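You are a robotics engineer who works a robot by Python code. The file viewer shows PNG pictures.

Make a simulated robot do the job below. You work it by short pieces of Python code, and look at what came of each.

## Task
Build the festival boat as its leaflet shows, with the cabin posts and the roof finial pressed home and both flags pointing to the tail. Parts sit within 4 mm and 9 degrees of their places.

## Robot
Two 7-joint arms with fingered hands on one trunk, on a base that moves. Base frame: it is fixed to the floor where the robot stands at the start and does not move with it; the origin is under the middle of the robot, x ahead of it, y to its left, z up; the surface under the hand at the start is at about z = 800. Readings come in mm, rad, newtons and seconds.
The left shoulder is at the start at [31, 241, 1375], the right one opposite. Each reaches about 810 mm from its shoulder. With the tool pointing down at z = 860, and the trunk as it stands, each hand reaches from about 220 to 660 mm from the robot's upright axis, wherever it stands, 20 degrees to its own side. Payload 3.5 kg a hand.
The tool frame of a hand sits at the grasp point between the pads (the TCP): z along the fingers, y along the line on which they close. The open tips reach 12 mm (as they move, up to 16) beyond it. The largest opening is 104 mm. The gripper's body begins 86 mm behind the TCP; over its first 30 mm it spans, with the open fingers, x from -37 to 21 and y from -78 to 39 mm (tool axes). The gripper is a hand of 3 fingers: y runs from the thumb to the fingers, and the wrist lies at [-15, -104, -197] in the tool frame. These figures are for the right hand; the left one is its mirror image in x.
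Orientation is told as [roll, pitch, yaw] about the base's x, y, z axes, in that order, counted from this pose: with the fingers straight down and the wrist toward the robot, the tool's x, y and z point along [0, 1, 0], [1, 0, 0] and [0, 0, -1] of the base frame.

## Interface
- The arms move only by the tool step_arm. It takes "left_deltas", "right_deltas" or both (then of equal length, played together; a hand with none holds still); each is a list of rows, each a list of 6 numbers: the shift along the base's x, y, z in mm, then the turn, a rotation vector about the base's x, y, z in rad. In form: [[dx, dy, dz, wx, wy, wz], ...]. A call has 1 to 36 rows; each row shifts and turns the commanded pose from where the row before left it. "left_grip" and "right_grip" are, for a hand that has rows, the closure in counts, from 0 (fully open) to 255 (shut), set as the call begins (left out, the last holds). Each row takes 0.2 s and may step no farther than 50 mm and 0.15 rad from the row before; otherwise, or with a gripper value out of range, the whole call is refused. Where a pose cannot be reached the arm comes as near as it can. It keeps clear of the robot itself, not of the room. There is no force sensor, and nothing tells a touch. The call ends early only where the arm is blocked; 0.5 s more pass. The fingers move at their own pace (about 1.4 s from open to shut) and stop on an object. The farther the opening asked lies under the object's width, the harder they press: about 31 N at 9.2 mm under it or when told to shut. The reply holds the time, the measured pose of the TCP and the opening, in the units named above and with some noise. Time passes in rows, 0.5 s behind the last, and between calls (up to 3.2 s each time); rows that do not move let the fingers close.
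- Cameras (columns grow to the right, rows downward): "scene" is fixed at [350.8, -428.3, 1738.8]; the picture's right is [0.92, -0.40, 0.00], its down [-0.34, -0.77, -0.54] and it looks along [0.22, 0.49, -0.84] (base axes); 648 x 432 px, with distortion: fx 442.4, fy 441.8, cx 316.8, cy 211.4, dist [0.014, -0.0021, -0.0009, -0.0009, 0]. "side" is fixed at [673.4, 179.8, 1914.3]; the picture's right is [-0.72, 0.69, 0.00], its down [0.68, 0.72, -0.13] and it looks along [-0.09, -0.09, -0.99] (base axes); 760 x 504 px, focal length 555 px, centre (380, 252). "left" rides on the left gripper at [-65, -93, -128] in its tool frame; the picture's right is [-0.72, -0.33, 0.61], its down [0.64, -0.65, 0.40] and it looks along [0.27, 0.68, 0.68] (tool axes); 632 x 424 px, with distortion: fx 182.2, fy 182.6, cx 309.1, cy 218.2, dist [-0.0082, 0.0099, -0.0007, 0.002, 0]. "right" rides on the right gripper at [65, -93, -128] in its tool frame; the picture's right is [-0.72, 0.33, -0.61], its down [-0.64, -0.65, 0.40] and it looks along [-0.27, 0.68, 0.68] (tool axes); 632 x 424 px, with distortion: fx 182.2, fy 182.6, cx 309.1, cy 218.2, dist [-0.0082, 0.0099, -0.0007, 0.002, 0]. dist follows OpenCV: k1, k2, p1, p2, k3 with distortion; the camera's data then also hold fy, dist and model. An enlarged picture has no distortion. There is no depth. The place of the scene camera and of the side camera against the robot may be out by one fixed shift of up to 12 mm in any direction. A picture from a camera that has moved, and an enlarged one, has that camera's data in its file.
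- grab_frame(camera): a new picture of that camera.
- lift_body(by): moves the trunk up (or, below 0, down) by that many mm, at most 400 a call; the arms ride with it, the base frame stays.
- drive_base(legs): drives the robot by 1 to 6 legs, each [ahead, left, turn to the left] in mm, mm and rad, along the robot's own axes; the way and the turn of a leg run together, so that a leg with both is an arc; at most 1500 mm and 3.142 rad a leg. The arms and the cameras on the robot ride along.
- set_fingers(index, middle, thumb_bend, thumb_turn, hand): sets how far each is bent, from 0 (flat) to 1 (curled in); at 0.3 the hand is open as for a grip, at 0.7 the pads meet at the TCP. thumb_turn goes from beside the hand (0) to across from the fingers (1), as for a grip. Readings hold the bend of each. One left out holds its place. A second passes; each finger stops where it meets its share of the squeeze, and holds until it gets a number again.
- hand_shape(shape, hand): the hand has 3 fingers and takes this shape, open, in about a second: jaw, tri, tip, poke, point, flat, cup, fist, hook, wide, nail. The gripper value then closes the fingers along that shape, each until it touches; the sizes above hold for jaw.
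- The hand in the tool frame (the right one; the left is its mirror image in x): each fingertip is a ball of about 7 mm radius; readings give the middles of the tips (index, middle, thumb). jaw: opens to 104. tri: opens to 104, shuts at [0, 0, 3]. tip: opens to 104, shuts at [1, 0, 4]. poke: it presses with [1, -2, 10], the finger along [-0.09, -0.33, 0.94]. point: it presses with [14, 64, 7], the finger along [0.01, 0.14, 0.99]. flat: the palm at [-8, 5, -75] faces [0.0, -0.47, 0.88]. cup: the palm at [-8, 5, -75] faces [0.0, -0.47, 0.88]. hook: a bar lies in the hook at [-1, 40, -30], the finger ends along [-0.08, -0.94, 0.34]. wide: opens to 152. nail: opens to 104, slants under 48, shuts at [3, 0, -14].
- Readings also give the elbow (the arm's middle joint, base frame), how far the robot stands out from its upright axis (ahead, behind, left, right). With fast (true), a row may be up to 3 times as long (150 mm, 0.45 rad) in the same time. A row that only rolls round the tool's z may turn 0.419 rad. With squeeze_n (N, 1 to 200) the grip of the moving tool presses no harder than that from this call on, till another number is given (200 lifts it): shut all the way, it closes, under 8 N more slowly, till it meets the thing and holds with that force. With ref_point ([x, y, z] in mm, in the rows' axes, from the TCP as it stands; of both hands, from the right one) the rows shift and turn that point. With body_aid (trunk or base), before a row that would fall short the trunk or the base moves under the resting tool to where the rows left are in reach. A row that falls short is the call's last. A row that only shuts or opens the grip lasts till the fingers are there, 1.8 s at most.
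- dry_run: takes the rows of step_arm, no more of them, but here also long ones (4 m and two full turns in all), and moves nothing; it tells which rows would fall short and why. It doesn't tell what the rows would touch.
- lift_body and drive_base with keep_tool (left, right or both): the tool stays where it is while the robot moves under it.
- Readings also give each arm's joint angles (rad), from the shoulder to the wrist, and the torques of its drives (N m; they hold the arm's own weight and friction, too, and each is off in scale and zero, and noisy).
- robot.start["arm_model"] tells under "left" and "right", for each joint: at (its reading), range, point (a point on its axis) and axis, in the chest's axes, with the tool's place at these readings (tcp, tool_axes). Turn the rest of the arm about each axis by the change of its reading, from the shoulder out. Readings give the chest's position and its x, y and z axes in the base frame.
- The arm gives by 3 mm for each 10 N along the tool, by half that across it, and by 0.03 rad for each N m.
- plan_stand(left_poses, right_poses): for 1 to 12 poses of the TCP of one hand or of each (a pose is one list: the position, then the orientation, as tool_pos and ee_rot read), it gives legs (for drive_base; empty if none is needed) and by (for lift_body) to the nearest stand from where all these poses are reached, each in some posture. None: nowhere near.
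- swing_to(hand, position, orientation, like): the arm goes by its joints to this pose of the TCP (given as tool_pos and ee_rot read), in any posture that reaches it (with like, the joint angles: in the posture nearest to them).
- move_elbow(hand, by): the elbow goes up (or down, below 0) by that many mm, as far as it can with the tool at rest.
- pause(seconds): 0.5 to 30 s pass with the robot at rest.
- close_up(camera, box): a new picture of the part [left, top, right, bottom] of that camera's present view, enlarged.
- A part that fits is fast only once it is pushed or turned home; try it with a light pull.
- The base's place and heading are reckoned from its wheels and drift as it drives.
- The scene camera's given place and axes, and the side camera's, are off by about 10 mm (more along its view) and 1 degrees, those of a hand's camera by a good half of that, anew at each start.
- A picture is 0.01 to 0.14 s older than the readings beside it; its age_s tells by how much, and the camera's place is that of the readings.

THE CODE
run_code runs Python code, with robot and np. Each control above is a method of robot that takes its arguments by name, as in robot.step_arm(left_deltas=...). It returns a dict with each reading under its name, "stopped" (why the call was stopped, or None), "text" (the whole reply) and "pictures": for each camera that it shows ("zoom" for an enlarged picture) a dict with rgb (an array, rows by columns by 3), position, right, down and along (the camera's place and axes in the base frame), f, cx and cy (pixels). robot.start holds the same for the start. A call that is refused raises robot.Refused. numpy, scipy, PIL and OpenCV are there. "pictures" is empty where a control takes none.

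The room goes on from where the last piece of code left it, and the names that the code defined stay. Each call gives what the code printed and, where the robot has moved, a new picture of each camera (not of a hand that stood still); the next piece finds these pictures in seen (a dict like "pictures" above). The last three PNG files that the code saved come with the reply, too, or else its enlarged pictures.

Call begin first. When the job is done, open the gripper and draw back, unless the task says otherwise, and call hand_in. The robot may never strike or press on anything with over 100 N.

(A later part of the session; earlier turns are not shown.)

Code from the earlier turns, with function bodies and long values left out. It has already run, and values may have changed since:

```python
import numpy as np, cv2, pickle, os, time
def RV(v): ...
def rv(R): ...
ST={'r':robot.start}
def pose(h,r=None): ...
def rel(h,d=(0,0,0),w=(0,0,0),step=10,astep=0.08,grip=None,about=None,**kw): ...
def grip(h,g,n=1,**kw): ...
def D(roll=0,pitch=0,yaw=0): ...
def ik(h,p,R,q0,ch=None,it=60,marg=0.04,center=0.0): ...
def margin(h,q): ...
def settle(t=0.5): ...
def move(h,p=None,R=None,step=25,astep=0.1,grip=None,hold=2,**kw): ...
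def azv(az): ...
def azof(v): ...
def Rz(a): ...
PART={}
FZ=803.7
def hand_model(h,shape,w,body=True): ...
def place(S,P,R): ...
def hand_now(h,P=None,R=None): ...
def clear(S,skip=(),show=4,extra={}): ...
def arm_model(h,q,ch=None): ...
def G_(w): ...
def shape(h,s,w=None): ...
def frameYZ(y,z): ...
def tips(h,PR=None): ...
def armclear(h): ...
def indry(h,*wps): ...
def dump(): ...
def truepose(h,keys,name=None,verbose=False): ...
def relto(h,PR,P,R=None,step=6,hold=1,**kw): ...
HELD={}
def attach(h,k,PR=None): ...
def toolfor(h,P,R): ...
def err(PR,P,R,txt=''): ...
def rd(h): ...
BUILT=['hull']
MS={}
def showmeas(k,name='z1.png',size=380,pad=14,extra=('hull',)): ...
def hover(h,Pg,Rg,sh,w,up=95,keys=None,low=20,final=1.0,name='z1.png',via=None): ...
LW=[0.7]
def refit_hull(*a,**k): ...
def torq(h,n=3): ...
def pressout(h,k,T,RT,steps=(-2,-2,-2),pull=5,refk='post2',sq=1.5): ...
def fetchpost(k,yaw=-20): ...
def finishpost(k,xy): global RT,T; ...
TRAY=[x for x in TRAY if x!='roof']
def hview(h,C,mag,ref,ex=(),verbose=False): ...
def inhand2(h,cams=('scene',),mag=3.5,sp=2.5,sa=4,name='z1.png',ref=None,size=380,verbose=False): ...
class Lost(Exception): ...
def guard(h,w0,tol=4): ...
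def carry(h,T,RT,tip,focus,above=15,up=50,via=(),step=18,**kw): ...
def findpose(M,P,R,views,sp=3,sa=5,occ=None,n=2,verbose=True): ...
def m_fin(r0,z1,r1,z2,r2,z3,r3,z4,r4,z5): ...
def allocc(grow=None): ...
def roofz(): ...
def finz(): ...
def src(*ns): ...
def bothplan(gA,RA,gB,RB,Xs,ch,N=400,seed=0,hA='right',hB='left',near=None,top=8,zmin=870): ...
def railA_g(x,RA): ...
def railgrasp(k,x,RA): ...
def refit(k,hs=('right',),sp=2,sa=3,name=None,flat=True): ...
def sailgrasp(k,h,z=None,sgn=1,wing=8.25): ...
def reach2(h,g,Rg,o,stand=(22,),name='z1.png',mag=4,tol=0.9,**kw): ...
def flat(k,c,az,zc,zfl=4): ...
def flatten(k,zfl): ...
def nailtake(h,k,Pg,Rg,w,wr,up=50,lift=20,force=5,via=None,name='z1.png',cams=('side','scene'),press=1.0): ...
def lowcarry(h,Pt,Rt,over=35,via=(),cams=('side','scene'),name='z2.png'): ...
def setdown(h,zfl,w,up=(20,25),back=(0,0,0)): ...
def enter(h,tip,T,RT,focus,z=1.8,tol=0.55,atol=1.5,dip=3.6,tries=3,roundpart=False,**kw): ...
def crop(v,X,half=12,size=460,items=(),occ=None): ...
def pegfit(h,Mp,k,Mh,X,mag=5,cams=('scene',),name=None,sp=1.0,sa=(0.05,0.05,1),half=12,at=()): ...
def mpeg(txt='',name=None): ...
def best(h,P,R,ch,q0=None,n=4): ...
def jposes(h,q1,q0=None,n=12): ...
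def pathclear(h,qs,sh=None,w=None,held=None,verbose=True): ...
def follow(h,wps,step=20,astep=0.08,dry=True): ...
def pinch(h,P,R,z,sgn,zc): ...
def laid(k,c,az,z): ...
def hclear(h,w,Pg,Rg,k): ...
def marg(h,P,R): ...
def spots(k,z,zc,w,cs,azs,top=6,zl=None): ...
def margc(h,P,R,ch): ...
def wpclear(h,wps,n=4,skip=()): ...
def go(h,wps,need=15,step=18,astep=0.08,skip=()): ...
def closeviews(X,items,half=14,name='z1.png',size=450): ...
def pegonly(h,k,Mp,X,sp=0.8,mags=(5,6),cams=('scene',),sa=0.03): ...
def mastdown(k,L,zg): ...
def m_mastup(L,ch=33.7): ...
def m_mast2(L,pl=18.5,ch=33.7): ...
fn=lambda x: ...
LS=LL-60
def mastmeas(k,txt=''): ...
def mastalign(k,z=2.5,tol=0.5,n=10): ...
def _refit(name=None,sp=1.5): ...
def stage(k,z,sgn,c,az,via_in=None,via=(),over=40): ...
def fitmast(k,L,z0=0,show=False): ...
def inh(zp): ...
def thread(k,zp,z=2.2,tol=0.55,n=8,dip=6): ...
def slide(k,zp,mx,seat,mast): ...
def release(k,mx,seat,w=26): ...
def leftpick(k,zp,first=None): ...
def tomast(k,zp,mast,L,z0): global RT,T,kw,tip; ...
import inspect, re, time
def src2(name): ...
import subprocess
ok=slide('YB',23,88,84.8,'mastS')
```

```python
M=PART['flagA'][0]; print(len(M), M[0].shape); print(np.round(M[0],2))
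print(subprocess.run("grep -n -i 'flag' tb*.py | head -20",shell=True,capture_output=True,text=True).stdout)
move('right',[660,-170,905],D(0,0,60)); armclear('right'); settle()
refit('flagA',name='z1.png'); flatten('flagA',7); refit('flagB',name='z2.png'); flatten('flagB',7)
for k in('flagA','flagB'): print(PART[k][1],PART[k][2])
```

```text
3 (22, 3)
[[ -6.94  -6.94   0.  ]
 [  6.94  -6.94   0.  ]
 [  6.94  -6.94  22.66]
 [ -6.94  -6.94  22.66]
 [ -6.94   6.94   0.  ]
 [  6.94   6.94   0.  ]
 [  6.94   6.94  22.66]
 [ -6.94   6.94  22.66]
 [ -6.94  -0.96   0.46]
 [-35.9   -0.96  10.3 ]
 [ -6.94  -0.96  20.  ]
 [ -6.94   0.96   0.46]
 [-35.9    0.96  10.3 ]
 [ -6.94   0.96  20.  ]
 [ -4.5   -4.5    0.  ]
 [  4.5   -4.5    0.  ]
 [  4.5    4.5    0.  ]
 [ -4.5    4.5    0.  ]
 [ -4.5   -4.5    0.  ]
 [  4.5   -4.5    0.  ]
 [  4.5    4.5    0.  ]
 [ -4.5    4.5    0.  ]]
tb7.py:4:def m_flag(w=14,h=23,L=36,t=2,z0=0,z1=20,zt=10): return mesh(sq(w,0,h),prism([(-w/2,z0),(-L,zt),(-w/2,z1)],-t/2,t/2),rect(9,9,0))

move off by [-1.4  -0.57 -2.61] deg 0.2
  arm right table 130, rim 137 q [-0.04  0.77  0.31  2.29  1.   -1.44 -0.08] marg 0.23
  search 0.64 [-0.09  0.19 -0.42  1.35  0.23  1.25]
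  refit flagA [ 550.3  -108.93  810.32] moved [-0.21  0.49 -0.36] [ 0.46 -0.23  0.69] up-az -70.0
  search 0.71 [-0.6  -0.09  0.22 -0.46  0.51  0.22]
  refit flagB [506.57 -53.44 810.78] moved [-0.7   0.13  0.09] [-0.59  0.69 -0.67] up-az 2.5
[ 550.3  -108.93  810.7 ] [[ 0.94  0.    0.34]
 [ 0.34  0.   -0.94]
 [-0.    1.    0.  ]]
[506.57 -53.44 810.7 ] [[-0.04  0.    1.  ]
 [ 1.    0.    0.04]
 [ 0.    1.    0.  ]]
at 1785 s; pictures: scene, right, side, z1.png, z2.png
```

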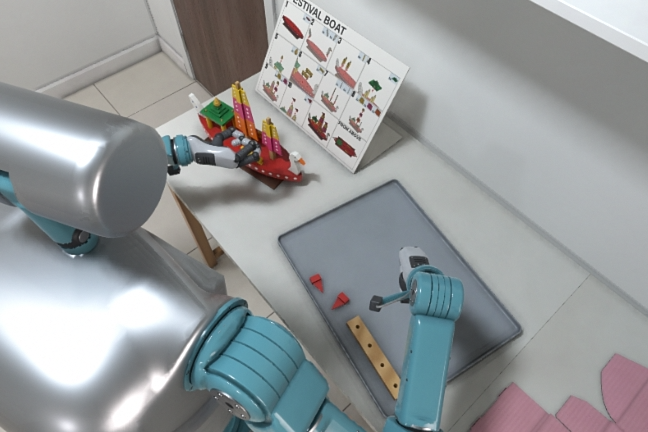

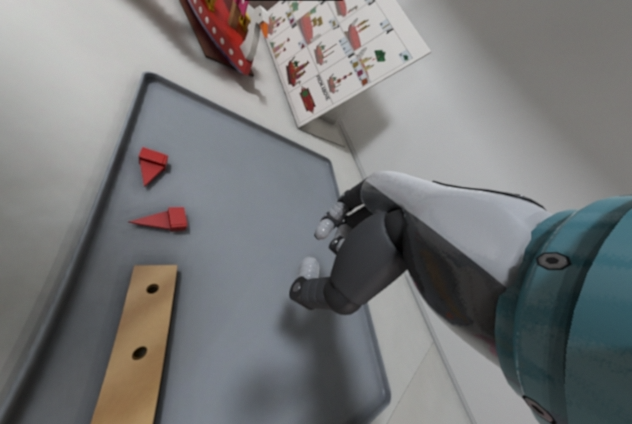

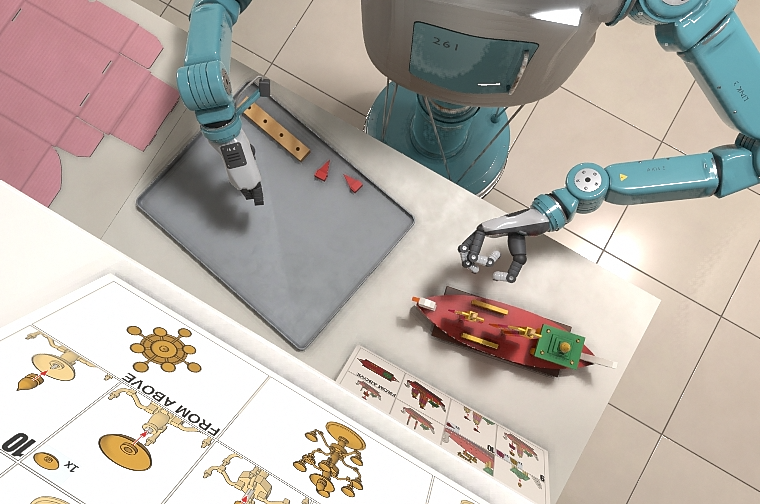

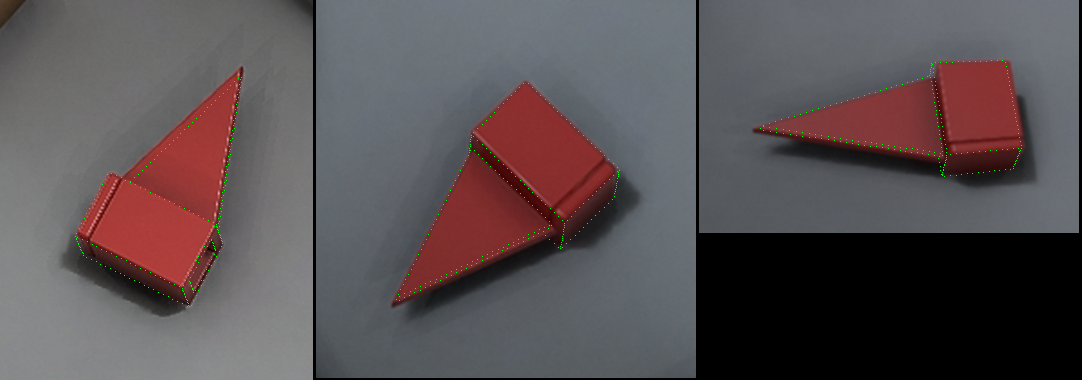

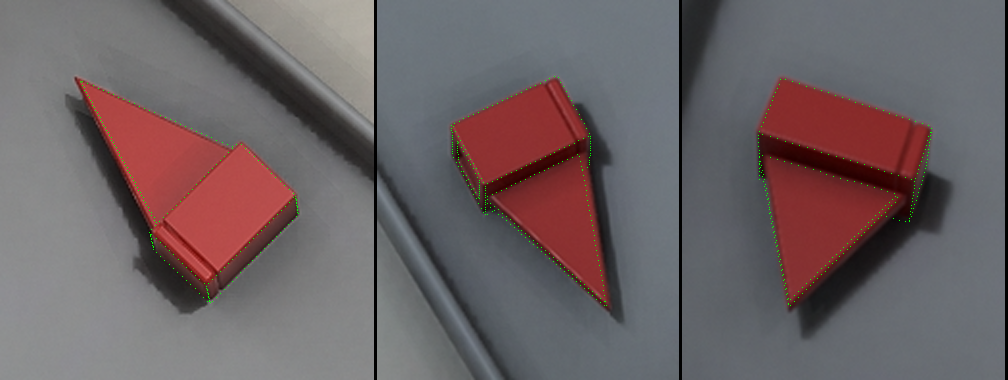

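```python
code='''
FC=np.array([0,0,11.3]); UP=np.array([0,0,1.])
def lying(c,az,st):
    "flag with its middle at c, cap toward az, after st quarter rolls"
    z=azv(az); R=np.c_[np.cross(UP,z),UP,z]@Rz(-90*st); return np.r_[c[:2],FZ+6.95]-R@FC,R
def rollgrip(P,R,th,s,zc=8.3):
    "tip grip across cap and bore; the wrist leans by th against the way of rolling"
    a=R[:,2]; b=RV(a*np.radians(th))@UP; Rg=frameYZ(s*a,-b); c=P+R@FC; c[2]=FZ+zc
    return c-Rg@[0.3,0,3.3],Rg
SEEDS={'right':[[1.2,0.45,-1.4,1.6,1.0,-1.1,0.6],[0.3,0.8,0,2.2,1.0,-1.4,0],[1.0,0.4,-1.4,1.8,-0.5,-1.2,0.8],[0.8,1.4,-0.9,2,1.4,-0.8,0]]}
SEEDS['left']=SEEDS['right']
def best(h,P,R,ch=None):
    out=(-1,None)
    for q0 in SEEDS[h]:
        q,e=ik(h,P,R,q0,ch=ch,it=40,center=0.3)
        if e<2 and margin(h,q)>out[0]: out=(margin(h,q),q)
    return out
def tclear(h,P,R,k,w=40):
    S=place(hand_model(h,'tip',w),P,R); S=S[np.linalg.norm(S[:,:3]-P,axis=1)>w/2+14]; o=clear(S,skip=[k],show=0); fl=(S[:,2]-S[:,3]).min()-FZ
    return min(fl,o[0][1])
'''
open('tb50.py','w').write(code); exec(code)
t0=time.time()
for k in('flagA','flagB'):
    M,P,R=PART[k]
    for hh in('right','left'):
        for s in(1,-1):
            row=[]
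            for th in(0,35,45,55):
                Pg,Rg=rollgrip(P,R,th,s); m,q=best(hh,Pg,Rg); row.append('%d: m%.2f c%.0f'%(th,m,tclear(hh,Pg,Rg,k)))
            print(k,hh,'yaw %.0f'%azof(s*R[:,2]),row, 'back',np.round(-Rg[:,2],2))
print(time.time()-t0)
for c in[(620,-20),(680,-80)]:
  for hh in('right','left'):
    print(c,hh)
    for yaw in range(-150,181,30):
        row=[]
        for th in(-55,-45,-35,35,45,55):
            P,R=lying(np.array(c,float),yaw,0); Pg,Rg=rollgrip(P,R,th,1); row.append(best(hh,Pg,Rg)[0])
        print('  ',yaw,np.round(row,2))
print(time.time()-t0)
```

```text
flagA right yaw -70 ['0: m-1.00 c5', '35: m0.22 c2', '45: m0.29 c1', '55: m0.35 c-1'] back [-0.77 -0.28  0.57]
flagA right yaw 110 ['0: m0.35 c8', '35: m0.08 c3', '45: m0.09 c2', '55: m0.13 c-1'] back [-0.77 -0.28  0.57]
flagA left yaw -70 ['0: m0.12 c4', '35: m0.26 c-0', '45: m0.29 c-2', '55: m0.31 c-6'] back [-0.77 -0.28  0.57]
flagA left yaw 110 ['0: m-1.00 c8', '35: m-1.00 c3', '45: m-1.00 c2', '55: m-1.00 c-1'] back [-0.77 -0.28  0.57]
flagB right yaw 3 ['0: m0.17 c9', '35: m0.06 c6', '45: m0.12 c4', '55: m0.21 c2'] back [ 0.04 -0.82  0.57]
flagB right yaw -177 ['0: m0.60 c1', '35: m0.57 c-0', '45: m0.58 c-1', '55: m0.63 c-2'] back [ 0.04 -0.82  0.57]
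flagB left yaw 3 ['0: m0.31 c9', '35: m-1.00 c6', '45: m-1.00 c4', '55: m-1.00 c2'] back [ 0.04 -0.82  0.57]
flagB left yaw -177 ['0: m-1.00 c1', '35: m-1.00 c1', '45: m-1.00 c0', '55: m-1.00 c-3'] back [ 0.04 -0.82  0.57]
5.373419284820557
(620, -20) right
   -150 [ 0.31  0.4   0.47  0.04 -1.   -1.  ]
   -120 [-1.    0.06  0.18  0.14  0.07  0.04]
   -90 [-1.   -1.    0.04  0.04  0.05  0.07]
   -60 [-1.    0.04  0.08  0.23  0.29  0.33]
   -30 [0.04 0.06 0.15 0.34 0.34 0.39]
   0 [0.07 0.14 0.19 0.29 0.33 0.4 ]
   30 [0.29 0.32 0.33 0.46 0.54 0.65]
   60 [0.5  0.42 0.37 0.77 0.91 0.93]
   90 [0.32 0.29 0.29 0.86 0.71 0.51]
   120 [ 0.37  0.37  0.41  0.46  0.22 -1.  ]
   150 [ 0.64  0.64  0.67  0.12 -1.   -1.  ]
   180 [ 0.84  0.93  0.92 -1.   -1.   -1.  ]
(620, -20) left
   -150 [-1 -1 -1 -1 -1 -1]
   -120 [-1.   -1.   -1.    0.2   0.31  0.39]
   -90 [-1.   -1.   -1.    0.39  0.46  0.5 ]
   -60 [-1.   -1.   -1.    0.34  0.36  0.37]
   -30 [-1.   -1.    0.09  0.14  0.1   0.06]
   0 [ 0.4   0.42  0.41 -1.   -1.   -1.  ]
   30 [ 0.45  0.43  0.38 -1.   -1.   -1.  ]
   60 [ 0.24  0.22  0.17 -1.   -1.   -1.  ]
   90 [-1 -1 -1 -1 -1 -1]
   120 [-1 -1 -1 -1 -1 -1]
   150 [-1 -1 -1 -1 -1 -1]
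   180 [-1 -1 -1 -1 -1 -1]
(680, -80) right
   -150 [ 0.06  0.2   0.3   0.07  0.04 -1.  ]
   -120 [-1.   -1.    0.06  0.18  0.12  0.06]
   -90 [-1.   -1.    0.06  0.12  0.15  0.18]
   -60 [-1.    0.05  0.1   0.38  0.45  0.47]
   -30 [0.07 0.1  0.18 0.33 0.34 0.39]
   0 [0.19 0.21 0.25 0.38 0.43 0.51]
   30 [0.42 0.4  0.36 0.62 0.73 0.85]
   60 [0.44 0.38 0.36 0.98 0.91 0.79]
   90 [ 0.35  0.33  0.36  0.7   0.48 -1.  ]
   120 [ 0.5   0.51  0.55  0.26 -1.   -1.  ]
   150 [ 0.84  0.83  0.86 -1.   -1.   -1.  ]
   180 [ 0.6   0.68  0.73 -1.   -1.   -1.  ]
(680, -80) left
   -150 [-1 -1 -1 -1 -1 -1]
   -120 [-1 -1 -1 -1 -1 -1]
   -90 [-1.   -1.   -1.   -1.    0.13  0.19]
   -60 [-1.   -1.   -1.   -1.    0.04  0.05]
   -30 [-1 -1 -1 -1 -1 -1]
   0 [-1.    0.04  0.05 -1.   -1.   -1.  ]
   30 [ 0.18  0.15  0.08 -1.   -1.   -1.  ]
   60 [-1 -1 -1 -1 -1 -1]
   90 [-1 -1 -1 -1 -1 -1]
   120 [-1 -1 -1 -1 -1 -1]
   150 [-1 -1 -1 -1 -1 -1]
   180 [-1 -1 -1 -1 -1 -1]
48.9268741607666
at 1785 s; pictures: none, as the robot has not moved
```

```python
code='''
def flagflat(k,st):
    M,P,R=PART[k]; C=P+R@FC; P2,R2=lying(C,azof(R[:,2]),st); print('  flatten by',np.round(np.degrees(rv(R2@R.T)),1),'dz %.1f'%(FZ+6.95-C[2]),'at',np.round(C[:2],1),'az %.1f'%azof(R[:,2])); PART[k]=[M,P2,R2]
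def flagdown(h,st,w,gapz=0.3,up=(20,35),back=(0,0,0),along=False):
    k=HELD[h][0]; M,P,R=PART[k]; dz=(M[0][:8]@R.T+P)[:,2].min()-FZ; dc=(P+R@FC)[2]-FZ-6.95; dz=0.5*(dz+dc)
    rel(h,[0,0,-dz+gapz],step=2); settle(); PART[k]=[M,P-[0,0,dc],R]; flagflat(k,st)
    grip(h,G_(w)); HELD.pop(h); rel(h,[0,0,up[0]],step=5); rel(h,np.array([0,0,up[1]])+back,step=12); TRAY.append(k); settle(); refit(k,hs=(h,),name='z1.png',sp=2.5,sa=5); flagflat(k,st); dump()
'''
open('tb51.py','w').write(code); exec(code)
k='flagB'; M,P,R=PART[k]; print(np.round(lying(P+R@FC,azof(R[:,2]),0)[1]-R,3))
for kk in('flagA','flagB'):
    M,P,R=PART[kk]; Pg,Rg=pinch('right',P,R,11.3,-1,FZ+15.6); print(kk,Pg,azof(Rg[:,1]),best('right',Pg,Rg)); clear(place(hand_model('right','nail',22),Pg,Rg),skip=[kk])
for az in(25,35,45):
    P,R=lying(np.array([670,-60.]),az,0); Pg,Rg=pinch('right',P,R,11.3,-1,FZ+15.6); print(az,best('right',Pg,Rg))
M,P,R=PART['flagB']; Pg,Rg=pinch('right',P,R,11.3,-1,FZ+15.6); P2,R2=lying(np.array([670,-60.]),35,0); Pq,Rq=pinch('right',P2,R2,11.3,-1,FZ+15.6)
print(indry('right',(Pg+[0,0,55],Rg),(Pg,Rg),(Pg+[0,0,40],Rg),(Pq+[0,0,40],Rq),(Pq,Rq)))
```

```text
[[ 0.  0. -0.]
 [-0.  0. -0.]
 [ 0.  0.  0.]]
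flagA [ 555.59 -121.69  805.3 ] 20.02662495717556 (np.float64(0.041877896095026124), array([ 0.61,  1.08, -1.3 ,  2.47,  0.06, -1.55,  1.64]))
  clear table 12.0, rim 12.2, rack 27.1, flagB 34.9
flagB [520.33 -52.23 805.3 ] 92.54517528273942 (np.float64(0.2477833364333768), array([ 0.16,  0.79, -0.48,  2.27,  0.84, -1.15, -0.21]))
  clear table 12.0, rim 19.8, flagA 20.1, rack 66.0
25 (np.float64(0.947801144103593), array([ 1.18,  1.01, -1.43,  1.57,  1.89, -0.87, -1.12]))
35 (np.float64(0.9167209267587699), array([ 1.18,  0.96, -1.41,  1.48,  1.95, -1.01, -1.31]))
45 (np.float64(0.7557538885160804), array([ 1.04,  0.87, -1.14,  1.39,  1.83, -1.25, -1.44]))
True
at 1785 s; pictures: scene, side
```

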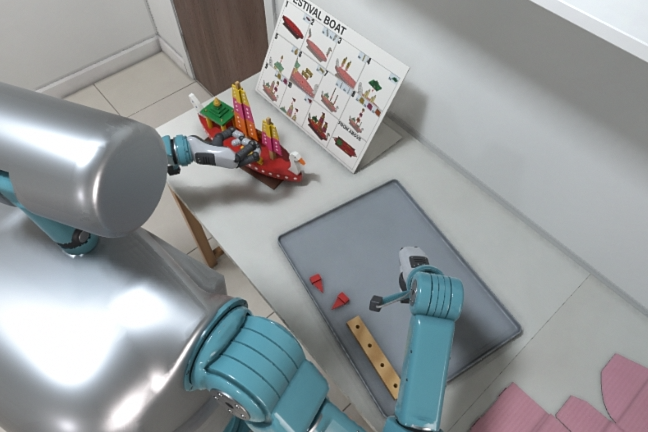

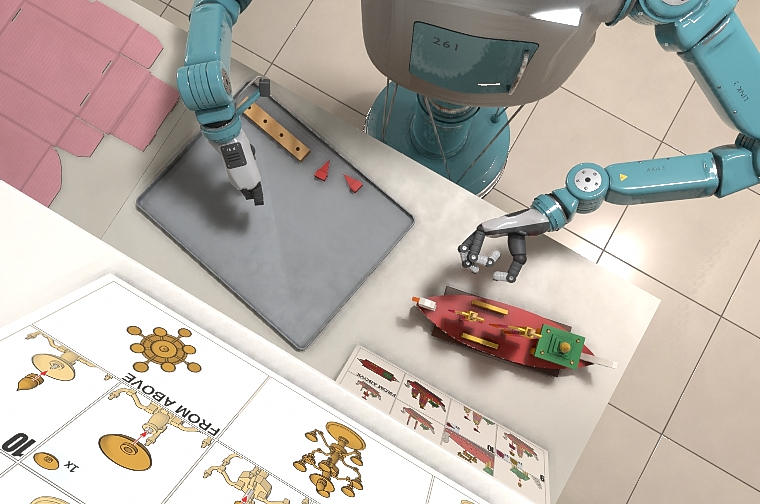

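```python
h='right'; k='flagB'; M,P,R=PART[k]; Pg,Rg=pinch(h,P,R,11.3,-1,FZ+15.6)
o=nailtake(h,k,Pg,Rg,22,(7,13),up=55,lift=14,name='z1.png',press=0.5); inh(11.3)
```

```text
clear flagB 0.8, table 12.0, rim 19.8, flagA 20.1
  arm right rim 84, table 89 q [ 0.17  0.64 -0.29  2.39  0.88 -1.46 -0.22] marg 0.13
    err [ -0.24  -0.85 -22.02] deg [-0.1  -0.16 -0.41]
    err [-0.64  1.01 -4.14] deg [-0.21 -0.04 -0.04]
  arm right rim 89, table 92 q [ 0.07  0.62 -0.31  2.27  0.81 -1.3  -0.34] marg 0.24
    err [-0.01 -0.65 -3.71] deg [-0.28 -0.29 -0.09]
    err [-0.93 -0.5   1.93] deg [-0.15 -0.27  0.07]
  right w 10.4 [[3.8, 12.0, -13.8], [-8.5, -3.5, -55.8], [3.3, -13.2, -16.8]]
  right w 10.5 [[3.8, 12.0, -13.8], [-8.5, -3.5, -55.8], [3.3, -13.2, -16.8]]
  search 0.56 [-0.49  1.72 -0.7   6.13  1.62 -0.97]
  fit right 95/144, scene 56/105
  moved [-0.04 -0.11  0.09  0.09  0.17  0.09] sd [0.23 0.43 0.6  1.54 1.14 0.88]
  in hand [14.11  0.71 -5.82] change [ 0.31  1.31 -0.42] [-6.44  2.25  0.48] tool-read [-0.58  1.81 -0.73]
[[-0.01 -0.04 -1.  ]
 [ 0.99 -0.11 -0.01]
 [-0.11 -0.99  0.04]]
    pinch at [ 2.82  0.64 -5.37] rot [-2.3 -0.3 -6.4] w 10.5
at 1798 s; pictures: scene, right, side, z1.png
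```

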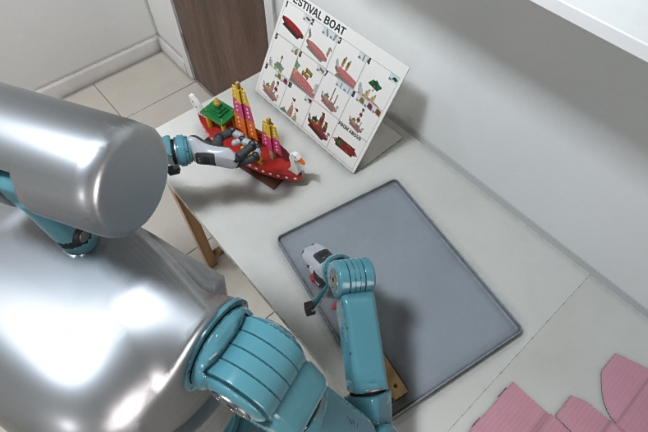

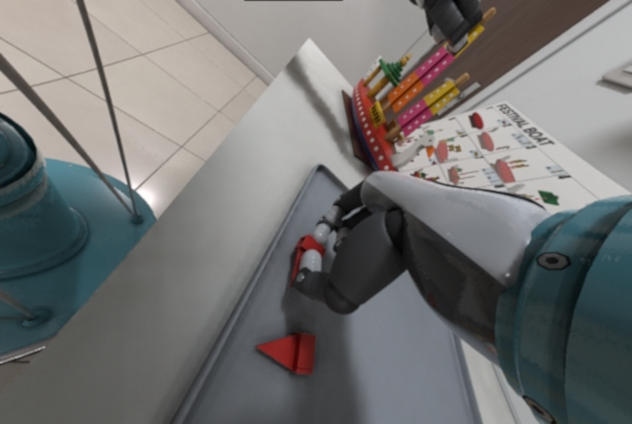

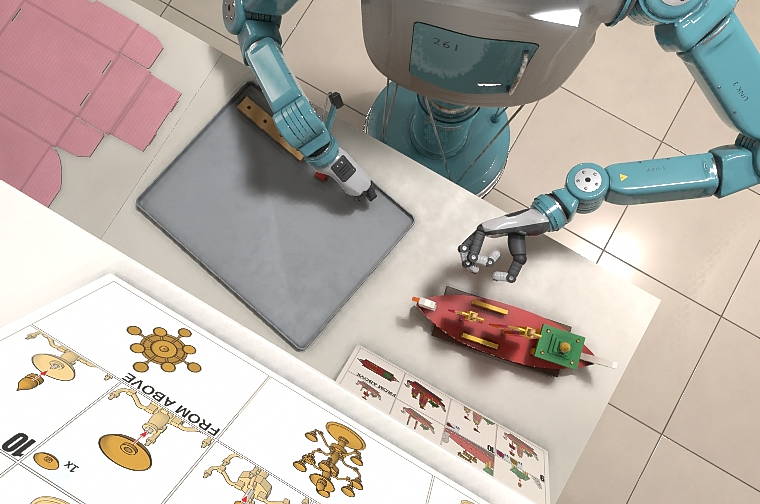

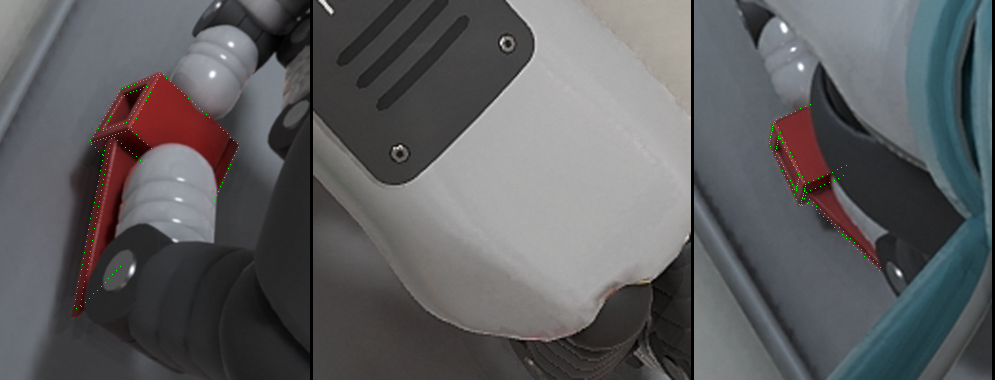

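```python
Pt,Rt=lying(np.array([670,-60.]),40,0); Pt=Pt; o=lowcarry(h,Pt,Rt,over=35,name='z2.png'); inh(11.3)
if o: flagdown(h,0,23,up=(20,35),back=(0,-30,0))
```

```text
clear table 10.0, flagA 102.5, rim 111.7, rack 139.3
  arm right rack 106, rim 117 q [ 0.67  0.66 -0.46  1.55  1.29 -1.58 -1.26] marg 0.42
  search 0.59 [-0.55  0.52 -0.49  0.71 -2.52 -0.68]
  fit right 70/141, scene 78/145
  moved [-0.   -0.05  0.05 -0.03 -0.02  0.01] sd [0.22 0.37 0.61 1.41 1.45 0.95]
  in hand [14.46  1.46 -5.05] change [0.35 0.75 0.76] [ 1.24 -2.33  0.99] tool-read [-0.21  0.13 -0.95]
  above target [-1.43  0.28  7.47]
    pinch at [ 3.16  1.19 -5.07] rot [ 0.1 -1.4 -5.2] w 9.9
  flatten by [-0.6  2.6  0. ] dz 0.0 at [668.6 -59.8] az 39.4
  search 0.62 [ 1.44  0.79 -0.66  0.43 -0.08  4.49]
  refit flagB [661.9  -66.32 809.58] moved [ 1.99  0.67 -1.07] [-0.27  0.3   3.63] up-az 43.1
  flatten by [ 0.3 -0.3 -0. ] dz 1.2 at [670.1 -58.6] az 43.1
at 1809 s; pictures: scene, right, side, z2.png, z1.png
```

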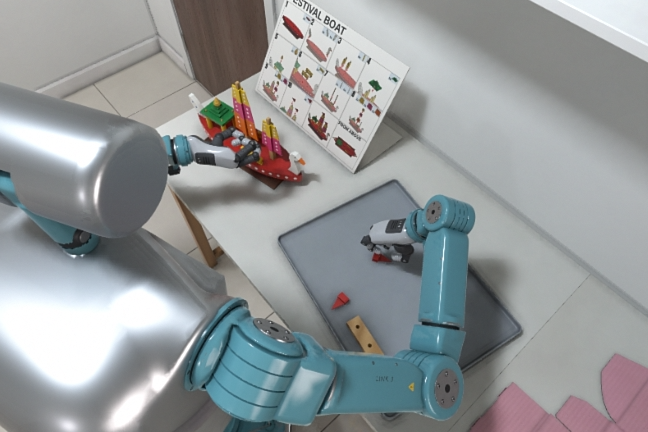

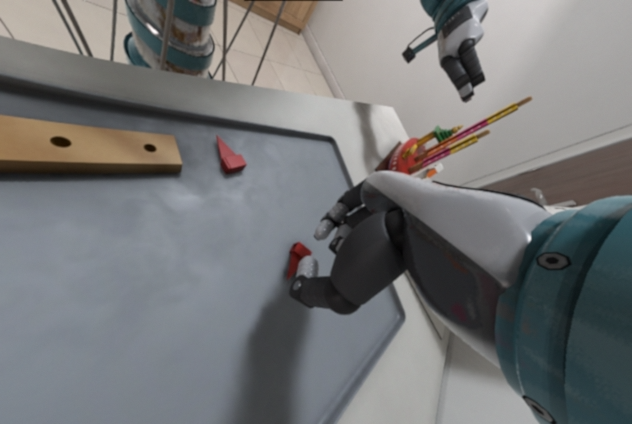

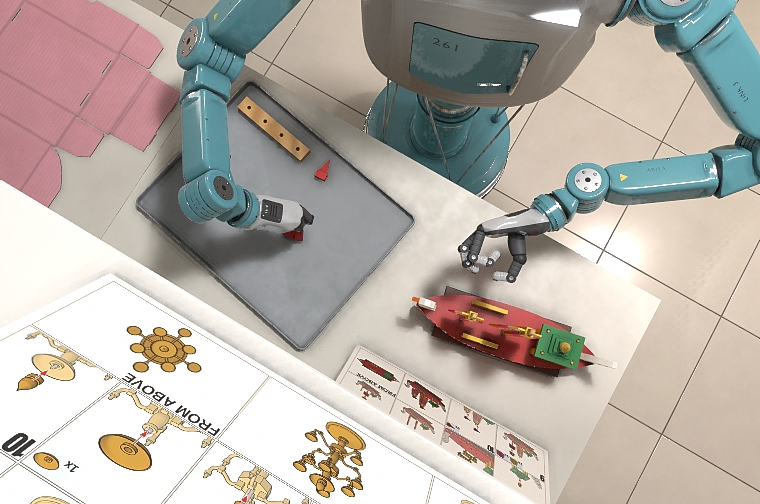

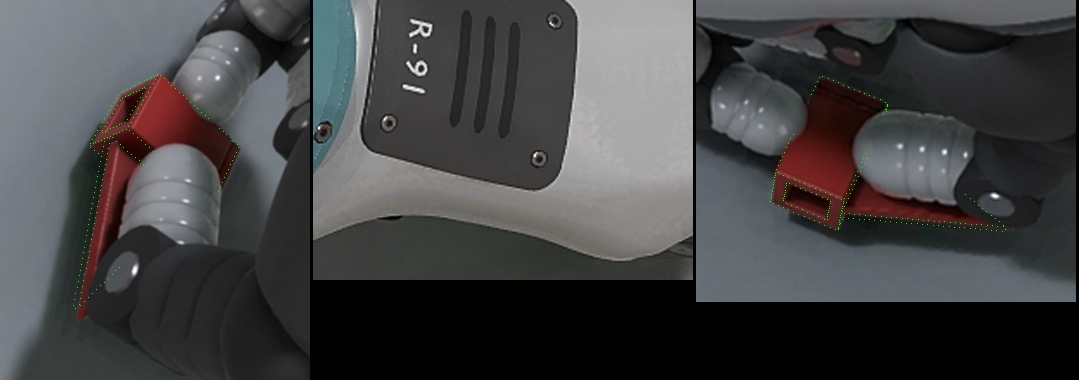

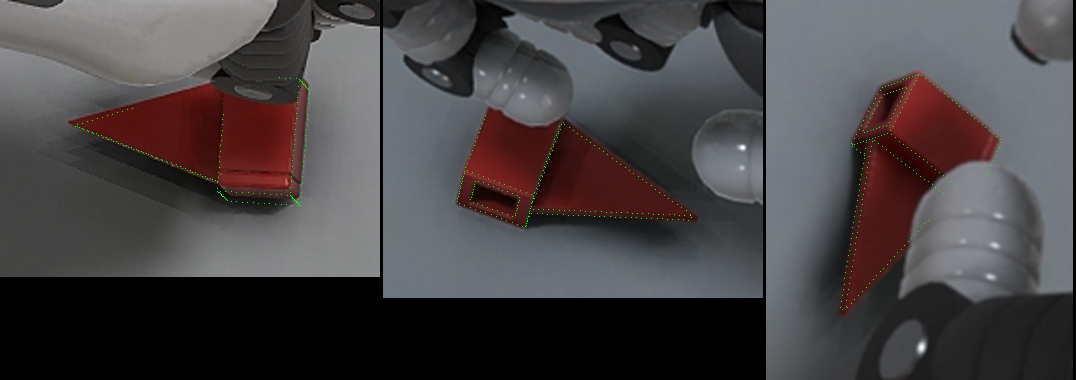

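```python
h='right'; move(h,[700,-130,900],D(0,0,85)); shape(h,'tip',38); settle(); refit(k,name=None); flagflat(k,0)
M,P,R=PART[k]; Pg,Rg=rollgrip(P,R,47,1,8.3); P2,R2=lying(P+R@FC,azof(R[:,2]),1); Pq,Rq=rollgrip(P2,R2,-43,1,7.5)
for X,Y in((Pg,Rg),(Pq,Rq)):
    m,q=best(h,X,Y); print(np.round(X,1),round(m,2),np.round(q,2),'clear %.1f'%tclear(h,X,Y,k,38)); clear(place(hand_model(h,'tip',38),X,Y),skip=[k]); clear(arm_model(h,q))
Pm,Rm=rollgrip(P,R,0,1,30)
ok=indry(h,(Pg+[0,0,50],Rg),(Pg,Rg),(Pg+[0,0,15],Rg),(Pm,Rm),(Pq+[0,0,15],Rq),(Pq,Rq)); print(ok)
if ok: PR=hover(h,Pg,Rg,'tip',38,up=50,low=24,final=3,name='z1.png')
```

```text
search 0.74 [-0.47 -0.49 -0.2   0.52  0.21  1.18]
  refit flagB [661.19 -66.8  810.95] moved [-0.71 -0.48  0.3 ] [0.32 1.09 0.65] up-az 43.7
  flatten by [-0.3 -1.1  0. ] dz -0.2 at [669.4 -59. ] az 43.7
[671.2 -60.9 814. ] 0.9 [ 0.36  1.04 -0.61  1.62  1.96 -0.59 -0.13] clear 7.4
  clear table 4.5, flagA 88.6, rim 98.0, rack 106.8
  clear table 89.5, rim 107.7, rack 109.3, flagB 155.0
[667.9 -57.5 813.8] 0.47 [ 0.25  0.27 -0.56  2.   -0.58 -1.54  0.1 ] clear 5.4
  clear table 3.4, rim 27.1, flagA 72.0, rack 108.0
  clear table 52.9, rim 63.4, rack 76.8, flagA 84.2
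True
  clear table 4.5, flagB 7.6, flagA 88.6, rim 98.0
  arm right rim 74, rack 74 q [ 0.19  0.57  0.13  1.76  1.37 -1.23  0.1 ] marg 0.76
move off by [1.34 2.   1.67] deg 0.2
    err [  1.53   2.19 -24.57] deg [-0.06 -0.01 -0.29]
    err [-1.15 -1.2  -3.96] deg [-0.39 -0.03  0.08]
  arm right rack 55, rim 61 q [ 0.17  0.52  0.11  1.62  1.38 -1.17 -0.05] marg 0.84
at 1821 s; pictures: scene, right, side, z1.png
```

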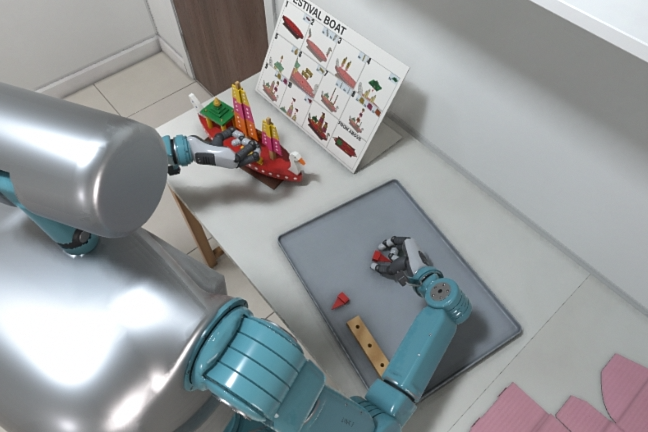

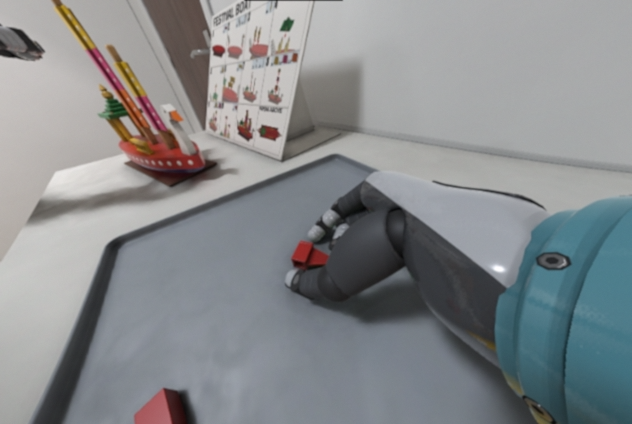

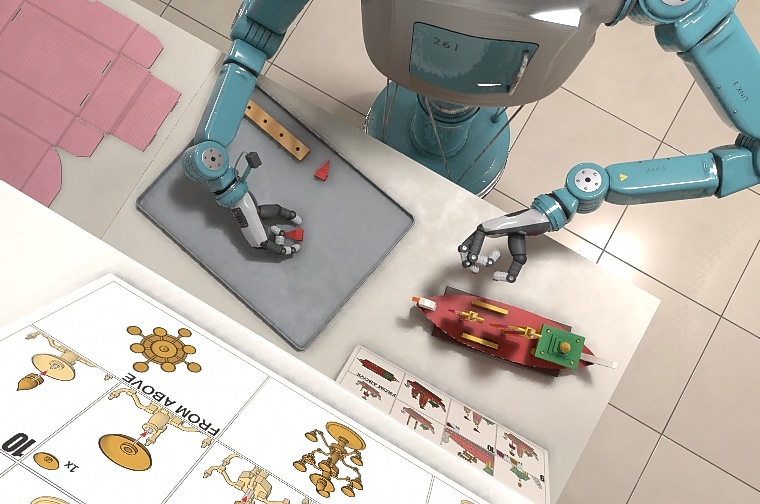

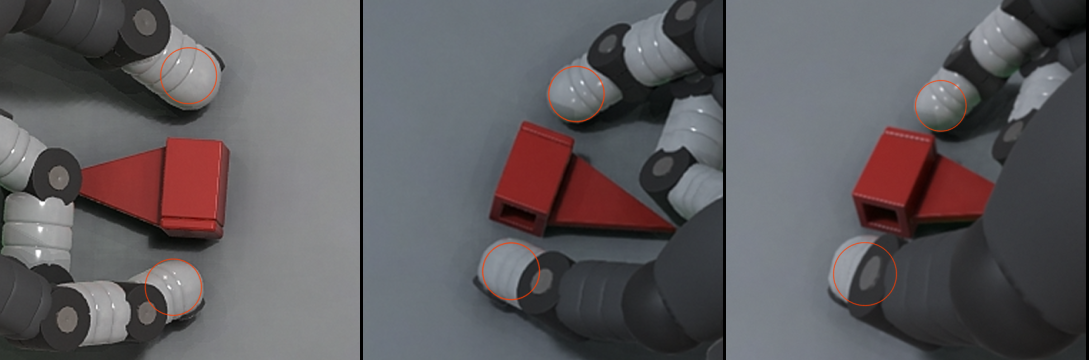

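```python
code='''
def tiptake(h,k,PR,Pg,Rg,wr=(15,23),force=5,lift=15,name='z1.png'):
    for i in range(3):
        d=Pg-PR[0]
        if np.linalg.norm(d[:2])<0.9 and -0.9<d[2]<1.2: break
        relto(h,PR,Pg+[0,0,0.3],step=2); settle(); PR,p=truepose(h,TRAY); err(PR,Pg,Rg)
    grip(h,255,n=8,squeeze_n=force); rd(h); attach(h,k,(Pg,Rg)); TRAY.remove(k)
    rel(h,[0,0,lift],step=5); settle(); rd(h); w1=ST['r'][h+'_gripper_width']
    if not wr[0]<w1<wr[1]: raise Lost('opening %.1f'%w1)
    o=inhand2(h,cams=('side','scene'),mag=4,name=name,sa=7); print('  middle in hand',HELD[h][1]+HELD[h][2]@FC); print(HELD[h][2]); return o
'''
open('tb52.py','w').write(code); exec(code)
o=tiptake(h,k,PR,Pg,Rg)
```

```text
err [ 0.84  0.95 -0.61] deg [-0.11  0.01  0.2 ]
    err [ 0.59  0.11 -2.44] deg [-0.18  0.19  0.41]
    err [ 1.31 -0.24 -0.83] deg [-0.46  0.31  0.29]
  right w 15.5 [[0.1, 14.6, 3.6], [-8.8, -3.6, -54.5], [2.0, -18.1, 2.7]]
  right w 13.1 [[0.0, 15.0, 4.8], [-9.5, -4.0, -53.4], [-0.4, -18.0, 3.4]]
Traceback (most recent call last):
  File "code209", line 13, in <module>
    o=tiptake(h,k,PR,Pg,Rg)
Lost: opening 13.1
at 1829 s; pictures: scene, right, side, 4443_zoom.png, 4447_zoom.png, 4451_zoom.png
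```

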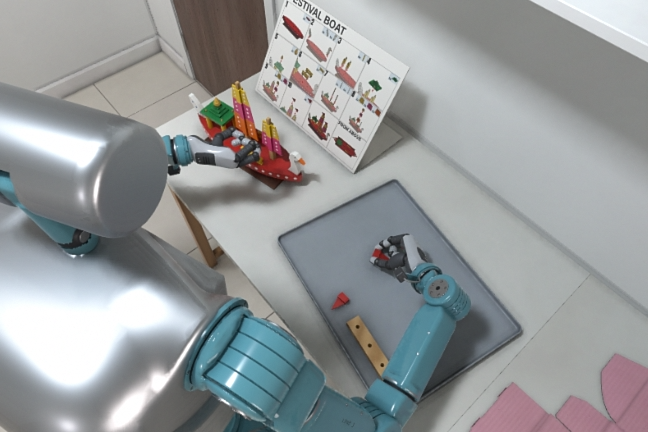

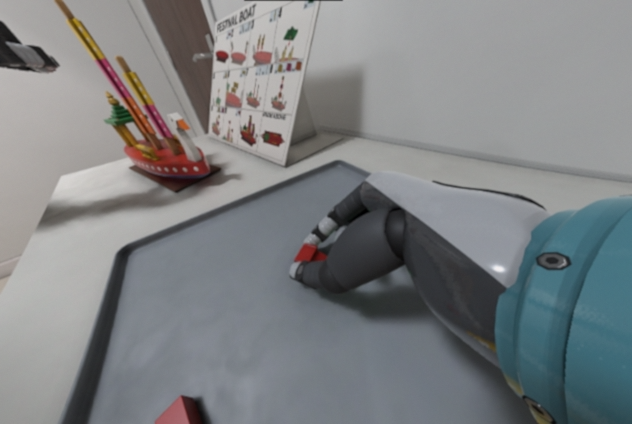

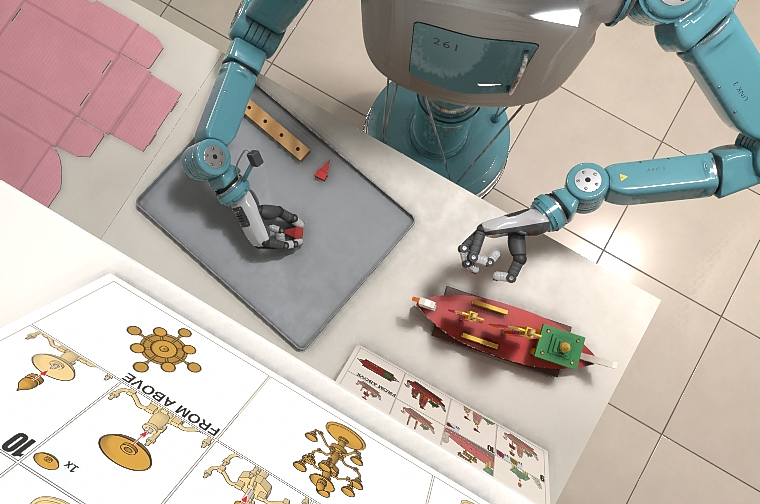

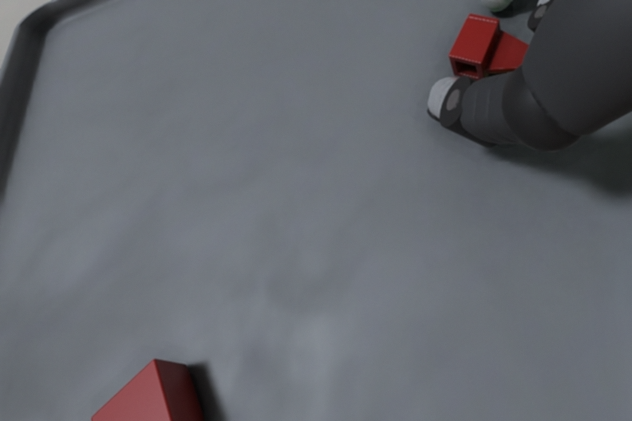

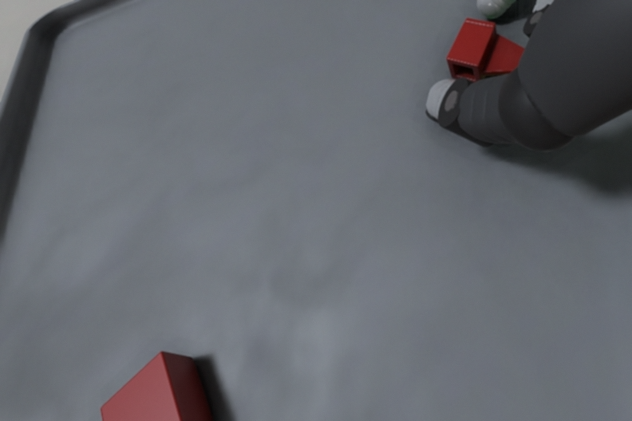

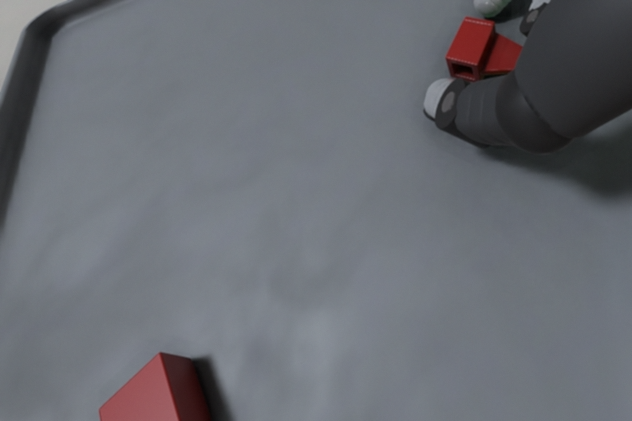

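```python
o=inhand2(h,cams=('side','scene'),mag=4,name='z1.png',sa=7); print('  middle in hand',HELD[h][1]+HELD[h][2]@FC); print(HELD[h][2]); print(PART[k][1],PART[k][2]); rd(h)
```

```text
search 0.62 [-0.53 -2.3   0.11 -5.55  1.44 -1.55]
  fit right 50/70, side 89/132, scene 48/87
  moved [-0.07  0.01 -0.12  0.24  0.23 -0.45] sd [0.19 0.19 0.39 1.34 1.36 0.83]
  in hand [ -1.13 -13.52   3.48] change [-0.45 -2.22 -0.74] [ 1.55 -2.15  5.21] tool-read [-0.81  1.2   0.15]
  middle in hand [-2.16 -2.27  3.77]
[[ 0.65  0.75 -0.09]
 [ 0.04  0.09  1.  ]
 [ 0.76 -0.65  0.03]]
[658.72 -67.48 823.57] [[-0.66  0.04  0.75]
 [ 0.75  0.08  0.65]
 [-0.04  1.   -0.08]]
  right w 13.1 [[0.0, 15.0, 4.8], [-9.5, -4.0, -53.4], [-0.4, -18.0, 3.4]]
at 1829 s; pictures: z1.png
```

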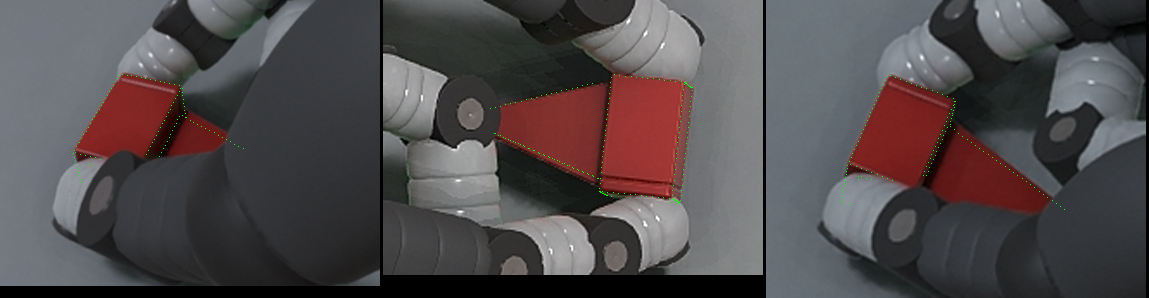

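```python
code='''
def rollover(h,st,c,az,name='z1.png',over=16):
    k=HELD[h][0]; w0=ST['r'][h+'_gripper_width']; Pt,Rt=lying(np.array(c,float),az,st); Pq,Rq=toolfor(h,Pt,Rt); p,r=pose(h)
    print('  lean at the end %.0f'%np.degrees(np.arccos(-Rq[2,2])),'clear %.1f'%tclear(h,Pq,Rq,k,30)); clear(hand_now(h,Pq,Rq),skip=[k])
    z=Pq[2]+over; Rm=RV(rv(Rq@r.T)/2)@r; pm=np.r_[(p[:2]+Pq[:2])/2,z+6]
    if not indry(h,(pm,Rm),(Pq+[0,0,over],Rq),(Pq,Rq)): return None
    follow(h,[(pm,Rm)],15,0.07); guard(h,w0,3); follow(h,[(Pq+[0,0,over],Rq)],15,0.07); guard(h,w0,3); move(h,Pq+[0,0,8],Rq,step=4); settle(); armclear(h)
    o=inhand2(h,cams=('side','scene'),mag=4,name=name,sa=7); print('  middle in hand',HELD[h][1]+HELD[h][2]@FC,'tilt',np.degrees(rv(PART[k][2]@Rt.T))); return o
def rolldown(h,st,w=36,back=(0,0,0)):
    k=HELD[h][0]; M,P,R=PART[k]; Pt,Rt=MS['PR']; tp=np.array(tips(h))[[0,2]]@Rt.T+Pt
    g=[(M[0][:8]@R.T+P)[:,2].min()-FZ,*(tp[:,2]-7-FZ)]; print('  gaps flag, index, thumb',np.round(g,1))
    rel(h,[0,0,-min(g)+0.4],step=2); settle(); flagflat(k,st)
    grip(h,G_(w),n=6); HELD.pop(h); ax=-pose(h)[1][:,2]; rel(h,[0,0,8],step=3); rel(h,ax*25+[0,0,15],step=8); rel(h,np.array([0,0,15])+back,step=12); TRAY.append(k); settle(); refit(k,hs=(h,),name='z2.png',sp=3,sa=6); flagflat(k,st); dump()
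'''
open('tb53.py','w').write(code); exec(code); print(tips(h))
o=rollover(h,1,(670,-60),45)
```

```text
[[679.08 -47.84 823.32]
 [698.92 -96.53 856.1 ]
 [655.96 -71.42 824.01]]
  lean at the end 41 clear 2.5
  clear table 0.9, rim 34.6, flagA 75.2, rack 112.1
  arm right rim 77, rack 85 q [ 0.26  0.62 -0.22  2.08  0.55 -1.34  0.3 ] marg 0.43
  arm right rim 61, rack 66 q [ 0.42  0.51 -0.76  2.08 -0.29 -1.64  0.23] marg 0.37
  arm right rim 61, rack 66 q [ 0.41  0.5  -0.76  2.05 -0.3  -1.61  0.25] marg 0.39
  no reference for right
  search 0.62 [ 0.97  0.86 -0.64  1.19  1.35 -1.34]
  fit right 42/78, side 84/141, scene 66/83
  moved [ 0.    0.01 -0.    0.09 -0.02  0.11] sd [0.21 0.19 0.26 0.83 0.9  0.99]
  in hand [ -0.71 -12.14   3.76] change [0.42 1.38 0.28] [-0.01  2.43  0.62] tool-read [-2.83  0.79 -0.03]
  middle in hand [-1.85 -0.91  4.09] tilt [ 1.82  1.56 -0.83]
at 1836 s; pictures: scene, right, side, z1.png
```

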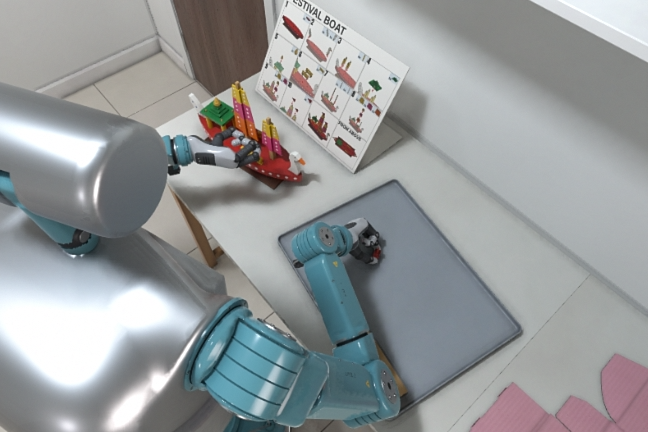

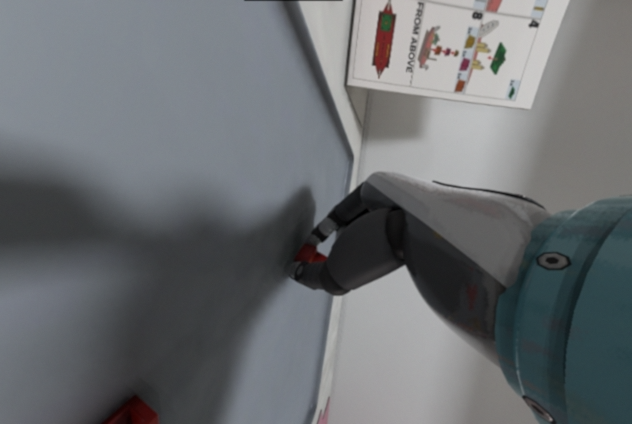

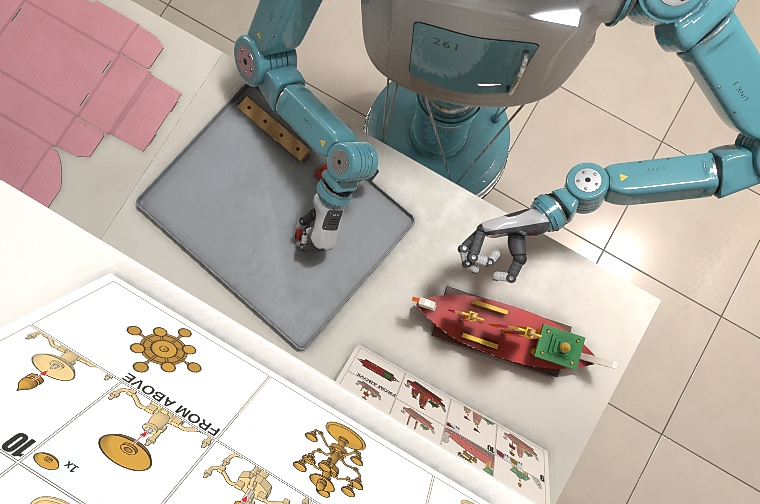

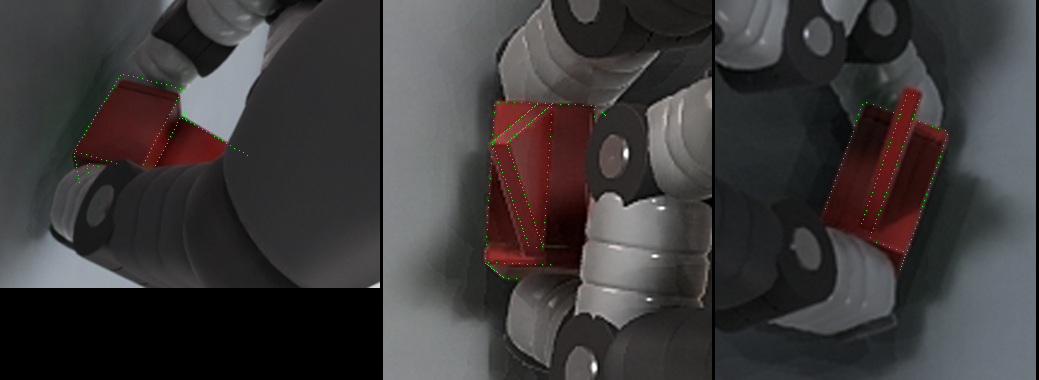

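```python
code=code.replace("tp=np.array(tips(h))[[0,2]]@Rt.T+Pt","tp=((np.array(tips(h))[[0,2]]-pose(h)[0])@pose(h)[1])@Rt.T+Pt"); open('tb53.py','w').write(code); exec(code)
rolldown(h,1)
```

```text
gaps flag, index, thumb [6.4 4.3 5.9]
  flatten by [-1.8 -1.5 -0. ] dz -6.8 at [669.3 -58.2] az 44.2
  search 0.65 [-0.07 -0.41  0.45 -0.49  0.39  3.04]
  refit flagB [661.28 -66.83 811.02] moved [ 0.12 -0.77  0.37] [-0.42  1.23  2.94] up-az 47.1
  flatten by [ 0.5 -1.2  0. ] dz -0.1 at [669.  -58.6] az 47.1
at 1843 s; pictures: scene, right, side, z2.png
```

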